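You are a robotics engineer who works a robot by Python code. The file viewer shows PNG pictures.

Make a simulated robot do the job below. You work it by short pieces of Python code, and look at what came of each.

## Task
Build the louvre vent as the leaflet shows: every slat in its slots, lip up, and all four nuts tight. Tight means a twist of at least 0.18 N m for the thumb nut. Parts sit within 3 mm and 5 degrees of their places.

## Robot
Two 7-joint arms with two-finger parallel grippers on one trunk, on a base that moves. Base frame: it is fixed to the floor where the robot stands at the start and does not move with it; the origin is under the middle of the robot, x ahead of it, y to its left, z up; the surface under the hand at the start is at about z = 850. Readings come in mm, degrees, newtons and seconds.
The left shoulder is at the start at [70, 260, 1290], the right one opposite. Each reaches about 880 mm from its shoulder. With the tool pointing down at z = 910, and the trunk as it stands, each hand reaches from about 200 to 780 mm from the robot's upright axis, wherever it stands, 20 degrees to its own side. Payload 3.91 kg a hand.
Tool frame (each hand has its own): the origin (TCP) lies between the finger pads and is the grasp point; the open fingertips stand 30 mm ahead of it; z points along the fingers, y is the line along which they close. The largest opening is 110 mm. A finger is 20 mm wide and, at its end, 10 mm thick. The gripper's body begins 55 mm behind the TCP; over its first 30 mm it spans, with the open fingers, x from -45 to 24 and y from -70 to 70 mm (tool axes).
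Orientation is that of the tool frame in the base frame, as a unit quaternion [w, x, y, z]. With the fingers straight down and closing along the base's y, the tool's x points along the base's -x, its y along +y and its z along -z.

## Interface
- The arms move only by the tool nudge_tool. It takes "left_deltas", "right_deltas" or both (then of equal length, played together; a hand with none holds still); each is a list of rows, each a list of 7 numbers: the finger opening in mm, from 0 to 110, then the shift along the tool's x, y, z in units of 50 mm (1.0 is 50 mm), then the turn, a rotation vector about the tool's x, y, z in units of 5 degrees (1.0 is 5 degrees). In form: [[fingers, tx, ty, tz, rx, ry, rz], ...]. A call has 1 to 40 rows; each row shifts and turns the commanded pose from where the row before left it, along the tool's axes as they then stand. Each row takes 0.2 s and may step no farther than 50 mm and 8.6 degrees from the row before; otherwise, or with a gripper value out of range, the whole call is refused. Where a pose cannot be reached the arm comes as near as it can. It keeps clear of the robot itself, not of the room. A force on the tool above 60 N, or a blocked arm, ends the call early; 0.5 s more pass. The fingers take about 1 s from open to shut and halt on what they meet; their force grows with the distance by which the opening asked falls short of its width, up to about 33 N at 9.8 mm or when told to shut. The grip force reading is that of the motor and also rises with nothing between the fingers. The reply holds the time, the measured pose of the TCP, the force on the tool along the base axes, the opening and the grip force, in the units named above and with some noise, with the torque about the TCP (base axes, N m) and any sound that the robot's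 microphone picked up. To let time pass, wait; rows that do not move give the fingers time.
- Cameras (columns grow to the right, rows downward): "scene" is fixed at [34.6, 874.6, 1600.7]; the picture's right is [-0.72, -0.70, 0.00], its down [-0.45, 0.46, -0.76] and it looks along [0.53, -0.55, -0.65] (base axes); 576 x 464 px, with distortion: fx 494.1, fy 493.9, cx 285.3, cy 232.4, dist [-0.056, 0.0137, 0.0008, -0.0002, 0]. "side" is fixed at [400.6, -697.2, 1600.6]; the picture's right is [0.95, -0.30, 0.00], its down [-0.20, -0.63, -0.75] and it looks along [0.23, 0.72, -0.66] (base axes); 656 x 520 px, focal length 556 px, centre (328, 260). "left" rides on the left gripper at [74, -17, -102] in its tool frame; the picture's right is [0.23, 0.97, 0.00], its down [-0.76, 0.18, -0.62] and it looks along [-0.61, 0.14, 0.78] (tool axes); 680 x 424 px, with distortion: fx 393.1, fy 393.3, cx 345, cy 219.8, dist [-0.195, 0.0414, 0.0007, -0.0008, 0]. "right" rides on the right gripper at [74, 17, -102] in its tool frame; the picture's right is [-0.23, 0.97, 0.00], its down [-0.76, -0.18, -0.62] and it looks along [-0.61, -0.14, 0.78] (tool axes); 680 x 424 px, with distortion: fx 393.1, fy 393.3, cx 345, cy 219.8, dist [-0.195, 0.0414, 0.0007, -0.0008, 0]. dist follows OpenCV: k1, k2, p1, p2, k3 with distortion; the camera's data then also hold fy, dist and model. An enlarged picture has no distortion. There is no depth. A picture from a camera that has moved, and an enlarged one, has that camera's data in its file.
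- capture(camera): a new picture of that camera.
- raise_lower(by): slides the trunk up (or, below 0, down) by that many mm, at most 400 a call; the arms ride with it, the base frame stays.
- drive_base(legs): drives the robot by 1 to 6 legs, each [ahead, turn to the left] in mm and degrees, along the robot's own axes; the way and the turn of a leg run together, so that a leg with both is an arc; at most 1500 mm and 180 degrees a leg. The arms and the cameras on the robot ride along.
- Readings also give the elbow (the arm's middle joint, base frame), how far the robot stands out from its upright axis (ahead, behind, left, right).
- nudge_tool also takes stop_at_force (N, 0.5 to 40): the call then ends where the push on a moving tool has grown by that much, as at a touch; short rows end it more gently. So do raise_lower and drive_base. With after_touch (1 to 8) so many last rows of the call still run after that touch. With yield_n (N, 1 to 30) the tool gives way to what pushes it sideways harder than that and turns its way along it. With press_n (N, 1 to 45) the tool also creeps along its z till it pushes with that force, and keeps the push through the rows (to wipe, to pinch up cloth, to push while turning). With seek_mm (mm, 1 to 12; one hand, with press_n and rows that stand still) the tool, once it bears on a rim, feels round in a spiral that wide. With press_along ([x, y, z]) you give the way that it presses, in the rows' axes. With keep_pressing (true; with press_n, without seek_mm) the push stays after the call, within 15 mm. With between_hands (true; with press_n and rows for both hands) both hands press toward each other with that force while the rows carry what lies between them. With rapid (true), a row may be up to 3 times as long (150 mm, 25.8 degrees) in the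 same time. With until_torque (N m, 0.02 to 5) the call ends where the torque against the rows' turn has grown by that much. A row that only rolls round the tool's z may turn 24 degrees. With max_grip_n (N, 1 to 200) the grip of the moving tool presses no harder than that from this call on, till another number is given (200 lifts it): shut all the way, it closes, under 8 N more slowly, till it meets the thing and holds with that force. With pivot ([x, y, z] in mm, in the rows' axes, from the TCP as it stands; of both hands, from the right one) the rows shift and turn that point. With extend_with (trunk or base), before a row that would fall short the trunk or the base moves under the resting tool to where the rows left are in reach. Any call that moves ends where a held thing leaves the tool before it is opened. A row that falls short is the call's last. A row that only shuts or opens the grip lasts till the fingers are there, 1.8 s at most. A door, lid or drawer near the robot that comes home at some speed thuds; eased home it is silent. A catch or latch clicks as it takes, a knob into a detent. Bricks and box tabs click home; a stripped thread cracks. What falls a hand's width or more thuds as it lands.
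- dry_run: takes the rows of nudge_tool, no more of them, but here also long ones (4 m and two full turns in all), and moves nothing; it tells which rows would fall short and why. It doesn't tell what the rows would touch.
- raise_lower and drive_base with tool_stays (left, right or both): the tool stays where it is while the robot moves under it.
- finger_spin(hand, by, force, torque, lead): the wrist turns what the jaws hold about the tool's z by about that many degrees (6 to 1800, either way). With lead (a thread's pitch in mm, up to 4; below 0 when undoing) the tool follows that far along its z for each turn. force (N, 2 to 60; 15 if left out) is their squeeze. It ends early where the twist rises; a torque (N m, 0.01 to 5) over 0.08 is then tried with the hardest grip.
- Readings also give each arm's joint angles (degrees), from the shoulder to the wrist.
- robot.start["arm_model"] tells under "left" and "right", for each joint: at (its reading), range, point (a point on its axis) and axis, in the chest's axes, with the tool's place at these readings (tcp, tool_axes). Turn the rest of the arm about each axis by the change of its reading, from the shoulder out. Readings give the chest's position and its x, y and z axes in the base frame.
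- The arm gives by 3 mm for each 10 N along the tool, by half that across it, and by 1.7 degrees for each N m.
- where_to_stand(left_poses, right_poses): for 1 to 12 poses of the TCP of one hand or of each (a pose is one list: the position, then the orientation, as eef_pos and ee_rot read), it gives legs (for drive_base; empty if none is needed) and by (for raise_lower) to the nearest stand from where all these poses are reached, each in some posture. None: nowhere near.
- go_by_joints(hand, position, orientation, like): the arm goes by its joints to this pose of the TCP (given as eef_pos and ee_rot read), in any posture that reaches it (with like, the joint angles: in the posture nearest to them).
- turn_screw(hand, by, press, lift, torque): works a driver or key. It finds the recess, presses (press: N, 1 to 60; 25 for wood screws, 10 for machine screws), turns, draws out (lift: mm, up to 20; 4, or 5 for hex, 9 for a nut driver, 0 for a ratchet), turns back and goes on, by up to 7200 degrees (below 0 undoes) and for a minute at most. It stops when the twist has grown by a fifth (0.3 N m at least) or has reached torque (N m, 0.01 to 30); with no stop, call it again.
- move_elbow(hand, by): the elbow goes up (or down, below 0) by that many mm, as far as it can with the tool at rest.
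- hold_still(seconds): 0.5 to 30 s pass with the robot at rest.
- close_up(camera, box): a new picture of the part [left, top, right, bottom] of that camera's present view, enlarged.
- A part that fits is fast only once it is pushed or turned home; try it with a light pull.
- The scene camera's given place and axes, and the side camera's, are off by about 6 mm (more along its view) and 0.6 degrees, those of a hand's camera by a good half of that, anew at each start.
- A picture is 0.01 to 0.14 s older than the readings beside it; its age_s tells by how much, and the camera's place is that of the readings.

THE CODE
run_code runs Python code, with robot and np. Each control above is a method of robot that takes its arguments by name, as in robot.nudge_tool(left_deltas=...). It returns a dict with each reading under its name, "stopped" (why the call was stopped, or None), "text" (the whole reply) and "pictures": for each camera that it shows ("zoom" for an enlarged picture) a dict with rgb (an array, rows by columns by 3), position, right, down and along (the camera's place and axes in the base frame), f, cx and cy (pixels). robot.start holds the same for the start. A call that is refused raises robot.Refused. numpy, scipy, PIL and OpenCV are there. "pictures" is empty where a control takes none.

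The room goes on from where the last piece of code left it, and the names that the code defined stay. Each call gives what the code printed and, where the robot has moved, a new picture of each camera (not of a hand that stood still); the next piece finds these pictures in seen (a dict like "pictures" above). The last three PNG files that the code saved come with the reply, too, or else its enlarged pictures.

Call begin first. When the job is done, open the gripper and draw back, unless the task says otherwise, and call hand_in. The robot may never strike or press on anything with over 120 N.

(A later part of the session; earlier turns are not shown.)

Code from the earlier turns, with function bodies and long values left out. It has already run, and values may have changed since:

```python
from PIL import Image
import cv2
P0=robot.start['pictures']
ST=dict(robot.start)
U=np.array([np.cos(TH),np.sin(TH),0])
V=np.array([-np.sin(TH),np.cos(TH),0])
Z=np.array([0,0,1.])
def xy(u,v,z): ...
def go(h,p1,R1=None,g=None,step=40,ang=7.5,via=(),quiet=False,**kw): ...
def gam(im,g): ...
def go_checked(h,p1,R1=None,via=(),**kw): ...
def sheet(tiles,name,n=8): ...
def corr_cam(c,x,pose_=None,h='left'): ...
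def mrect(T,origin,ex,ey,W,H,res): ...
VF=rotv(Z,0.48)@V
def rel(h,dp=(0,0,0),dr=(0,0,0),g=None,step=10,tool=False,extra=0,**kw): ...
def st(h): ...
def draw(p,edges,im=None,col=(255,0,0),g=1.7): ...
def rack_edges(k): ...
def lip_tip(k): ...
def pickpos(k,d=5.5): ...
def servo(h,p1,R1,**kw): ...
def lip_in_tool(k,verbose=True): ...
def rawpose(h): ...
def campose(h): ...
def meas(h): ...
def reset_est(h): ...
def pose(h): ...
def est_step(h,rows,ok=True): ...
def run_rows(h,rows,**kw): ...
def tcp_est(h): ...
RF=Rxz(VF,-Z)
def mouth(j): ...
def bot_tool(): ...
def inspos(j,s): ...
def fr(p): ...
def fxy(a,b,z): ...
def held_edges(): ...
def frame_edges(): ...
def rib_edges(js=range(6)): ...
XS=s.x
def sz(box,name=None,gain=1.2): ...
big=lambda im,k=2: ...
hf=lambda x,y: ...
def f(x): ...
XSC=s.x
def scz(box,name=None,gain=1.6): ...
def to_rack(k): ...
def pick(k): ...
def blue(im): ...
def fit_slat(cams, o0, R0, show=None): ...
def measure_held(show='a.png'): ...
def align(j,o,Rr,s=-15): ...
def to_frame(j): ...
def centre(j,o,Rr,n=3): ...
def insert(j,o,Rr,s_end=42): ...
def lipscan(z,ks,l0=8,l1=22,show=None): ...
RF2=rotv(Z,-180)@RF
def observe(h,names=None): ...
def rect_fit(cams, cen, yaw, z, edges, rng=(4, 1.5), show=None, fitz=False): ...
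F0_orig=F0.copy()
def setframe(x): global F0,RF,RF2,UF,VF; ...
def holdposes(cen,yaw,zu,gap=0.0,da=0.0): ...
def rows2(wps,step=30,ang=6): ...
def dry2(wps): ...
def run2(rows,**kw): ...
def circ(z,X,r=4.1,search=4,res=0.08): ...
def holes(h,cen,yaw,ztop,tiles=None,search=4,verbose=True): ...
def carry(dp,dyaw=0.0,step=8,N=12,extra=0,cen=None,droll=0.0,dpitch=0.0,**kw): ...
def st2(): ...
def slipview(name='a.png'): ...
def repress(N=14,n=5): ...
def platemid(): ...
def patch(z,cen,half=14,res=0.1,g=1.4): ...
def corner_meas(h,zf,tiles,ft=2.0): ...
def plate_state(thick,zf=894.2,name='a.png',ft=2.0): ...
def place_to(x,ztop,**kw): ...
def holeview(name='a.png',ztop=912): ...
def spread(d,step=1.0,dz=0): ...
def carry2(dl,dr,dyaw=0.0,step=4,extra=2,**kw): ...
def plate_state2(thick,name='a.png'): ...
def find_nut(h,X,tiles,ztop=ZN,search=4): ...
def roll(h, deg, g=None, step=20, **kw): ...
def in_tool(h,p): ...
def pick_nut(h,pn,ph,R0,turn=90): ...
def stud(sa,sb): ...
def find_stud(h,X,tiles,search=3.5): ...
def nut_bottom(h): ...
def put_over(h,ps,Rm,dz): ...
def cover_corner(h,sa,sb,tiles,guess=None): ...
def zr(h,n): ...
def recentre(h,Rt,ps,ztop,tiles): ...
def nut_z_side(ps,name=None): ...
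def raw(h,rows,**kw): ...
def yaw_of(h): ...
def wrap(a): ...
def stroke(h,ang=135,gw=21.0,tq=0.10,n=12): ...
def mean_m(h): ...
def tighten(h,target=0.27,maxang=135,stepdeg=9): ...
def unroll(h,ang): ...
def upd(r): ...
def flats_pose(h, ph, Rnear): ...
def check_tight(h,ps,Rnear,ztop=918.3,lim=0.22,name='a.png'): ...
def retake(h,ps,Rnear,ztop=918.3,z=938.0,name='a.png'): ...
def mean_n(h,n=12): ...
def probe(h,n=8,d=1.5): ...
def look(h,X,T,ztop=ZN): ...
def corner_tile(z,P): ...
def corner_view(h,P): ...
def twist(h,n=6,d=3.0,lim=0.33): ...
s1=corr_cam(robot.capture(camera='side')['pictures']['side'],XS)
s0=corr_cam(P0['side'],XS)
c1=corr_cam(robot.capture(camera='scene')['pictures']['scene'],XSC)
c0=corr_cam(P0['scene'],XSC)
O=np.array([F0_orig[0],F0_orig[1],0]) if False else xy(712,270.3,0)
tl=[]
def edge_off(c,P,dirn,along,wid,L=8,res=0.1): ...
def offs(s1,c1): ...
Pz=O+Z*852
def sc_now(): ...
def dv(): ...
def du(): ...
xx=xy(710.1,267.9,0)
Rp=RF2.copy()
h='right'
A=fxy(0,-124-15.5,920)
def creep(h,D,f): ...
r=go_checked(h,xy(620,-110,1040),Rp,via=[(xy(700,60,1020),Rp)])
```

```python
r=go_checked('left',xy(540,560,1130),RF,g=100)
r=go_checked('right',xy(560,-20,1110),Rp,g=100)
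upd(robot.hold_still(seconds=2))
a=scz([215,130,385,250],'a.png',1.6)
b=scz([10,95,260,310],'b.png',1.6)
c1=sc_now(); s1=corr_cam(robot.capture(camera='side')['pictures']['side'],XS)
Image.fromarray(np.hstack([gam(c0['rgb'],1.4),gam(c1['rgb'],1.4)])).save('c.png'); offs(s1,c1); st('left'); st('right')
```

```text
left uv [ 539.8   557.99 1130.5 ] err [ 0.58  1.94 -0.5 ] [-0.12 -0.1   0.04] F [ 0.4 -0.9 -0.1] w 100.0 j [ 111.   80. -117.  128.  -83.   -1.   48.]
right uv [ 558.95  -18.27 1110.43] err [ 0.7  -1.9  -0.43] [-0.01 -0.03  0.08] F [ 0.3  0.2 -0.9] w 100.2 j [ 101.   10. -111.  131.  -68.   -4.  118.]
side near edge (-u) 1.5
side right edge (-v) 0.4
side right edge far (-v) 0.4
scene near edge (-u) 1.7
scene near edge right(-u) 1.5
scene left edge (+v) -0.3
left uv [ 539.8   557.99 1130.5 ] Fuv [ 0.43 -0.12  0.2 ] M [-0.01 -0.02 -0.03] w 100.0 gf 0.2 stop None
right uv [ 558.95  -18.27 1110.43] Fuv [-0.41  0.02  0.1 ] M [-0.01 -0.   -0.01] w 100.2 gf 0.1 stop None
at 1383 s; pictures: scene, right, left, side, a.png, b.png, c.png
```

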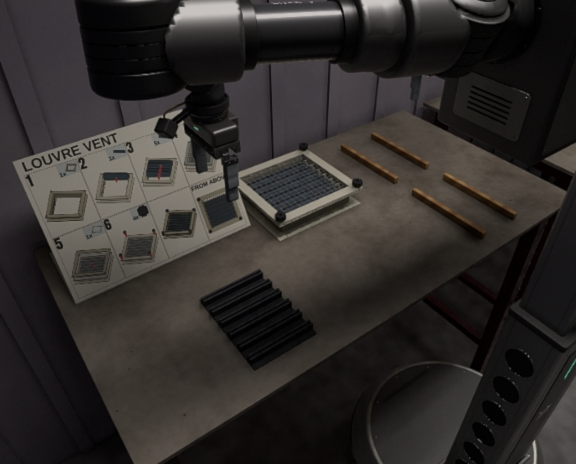

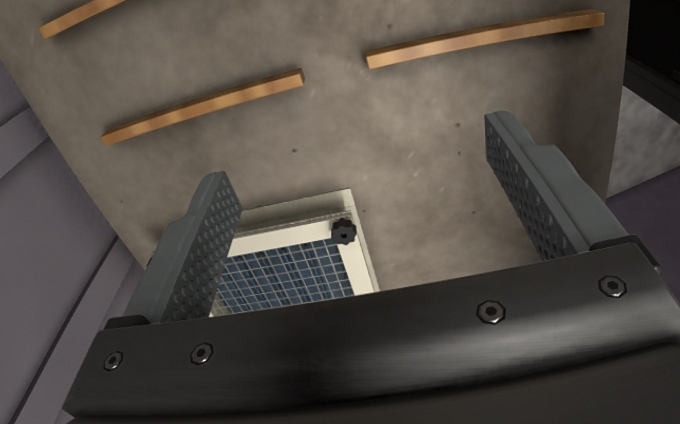

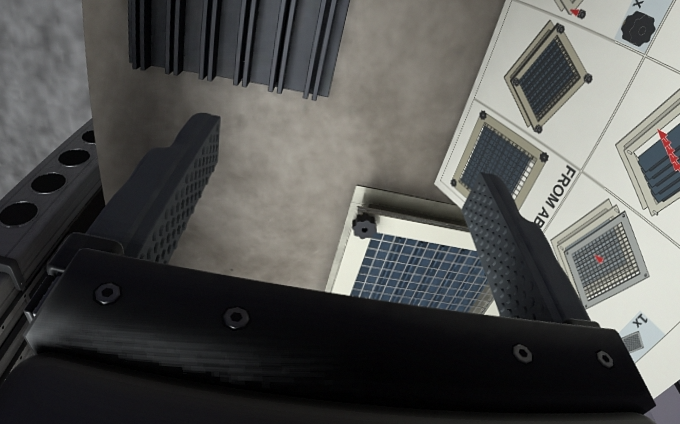

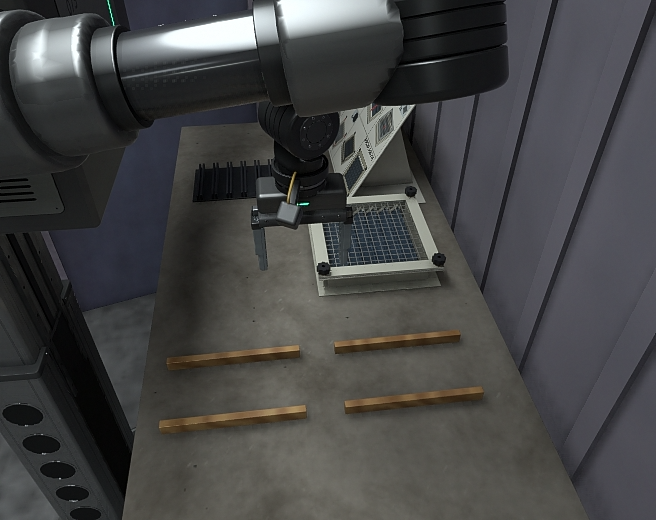

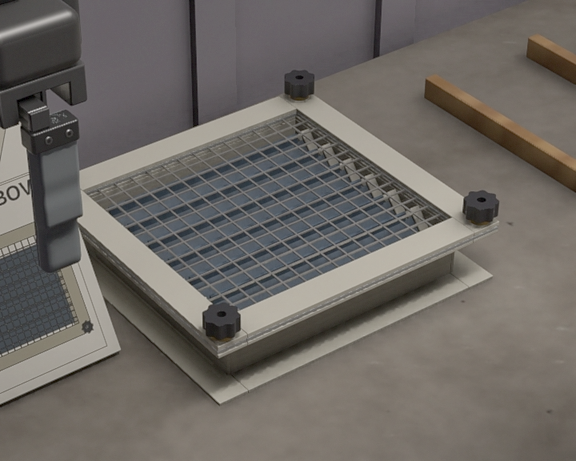

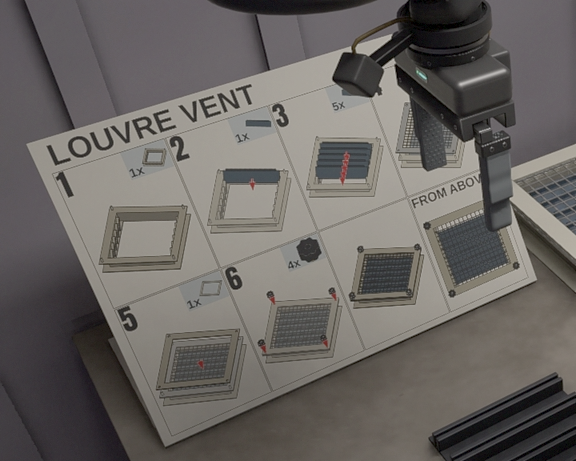

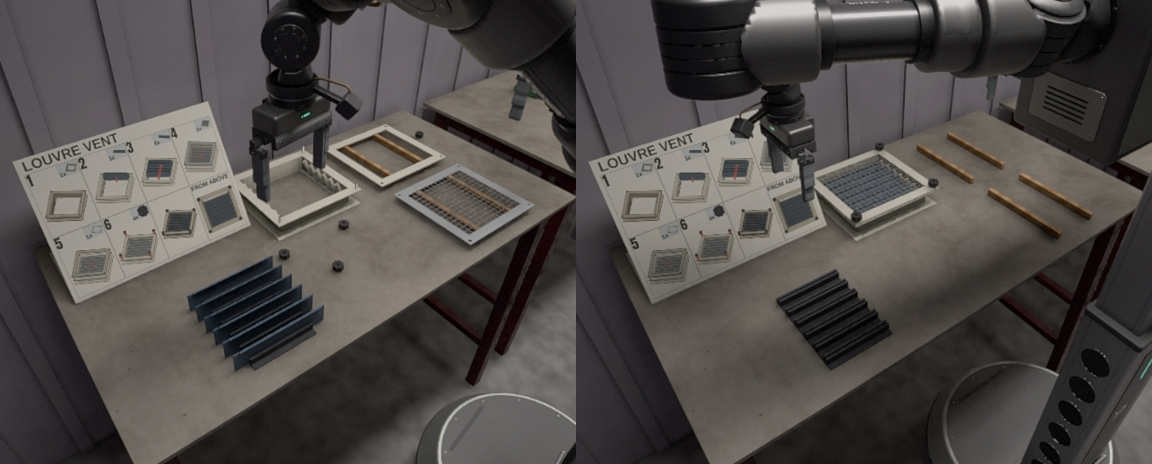

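Request:
hand_in()

```text
Handed in.
```

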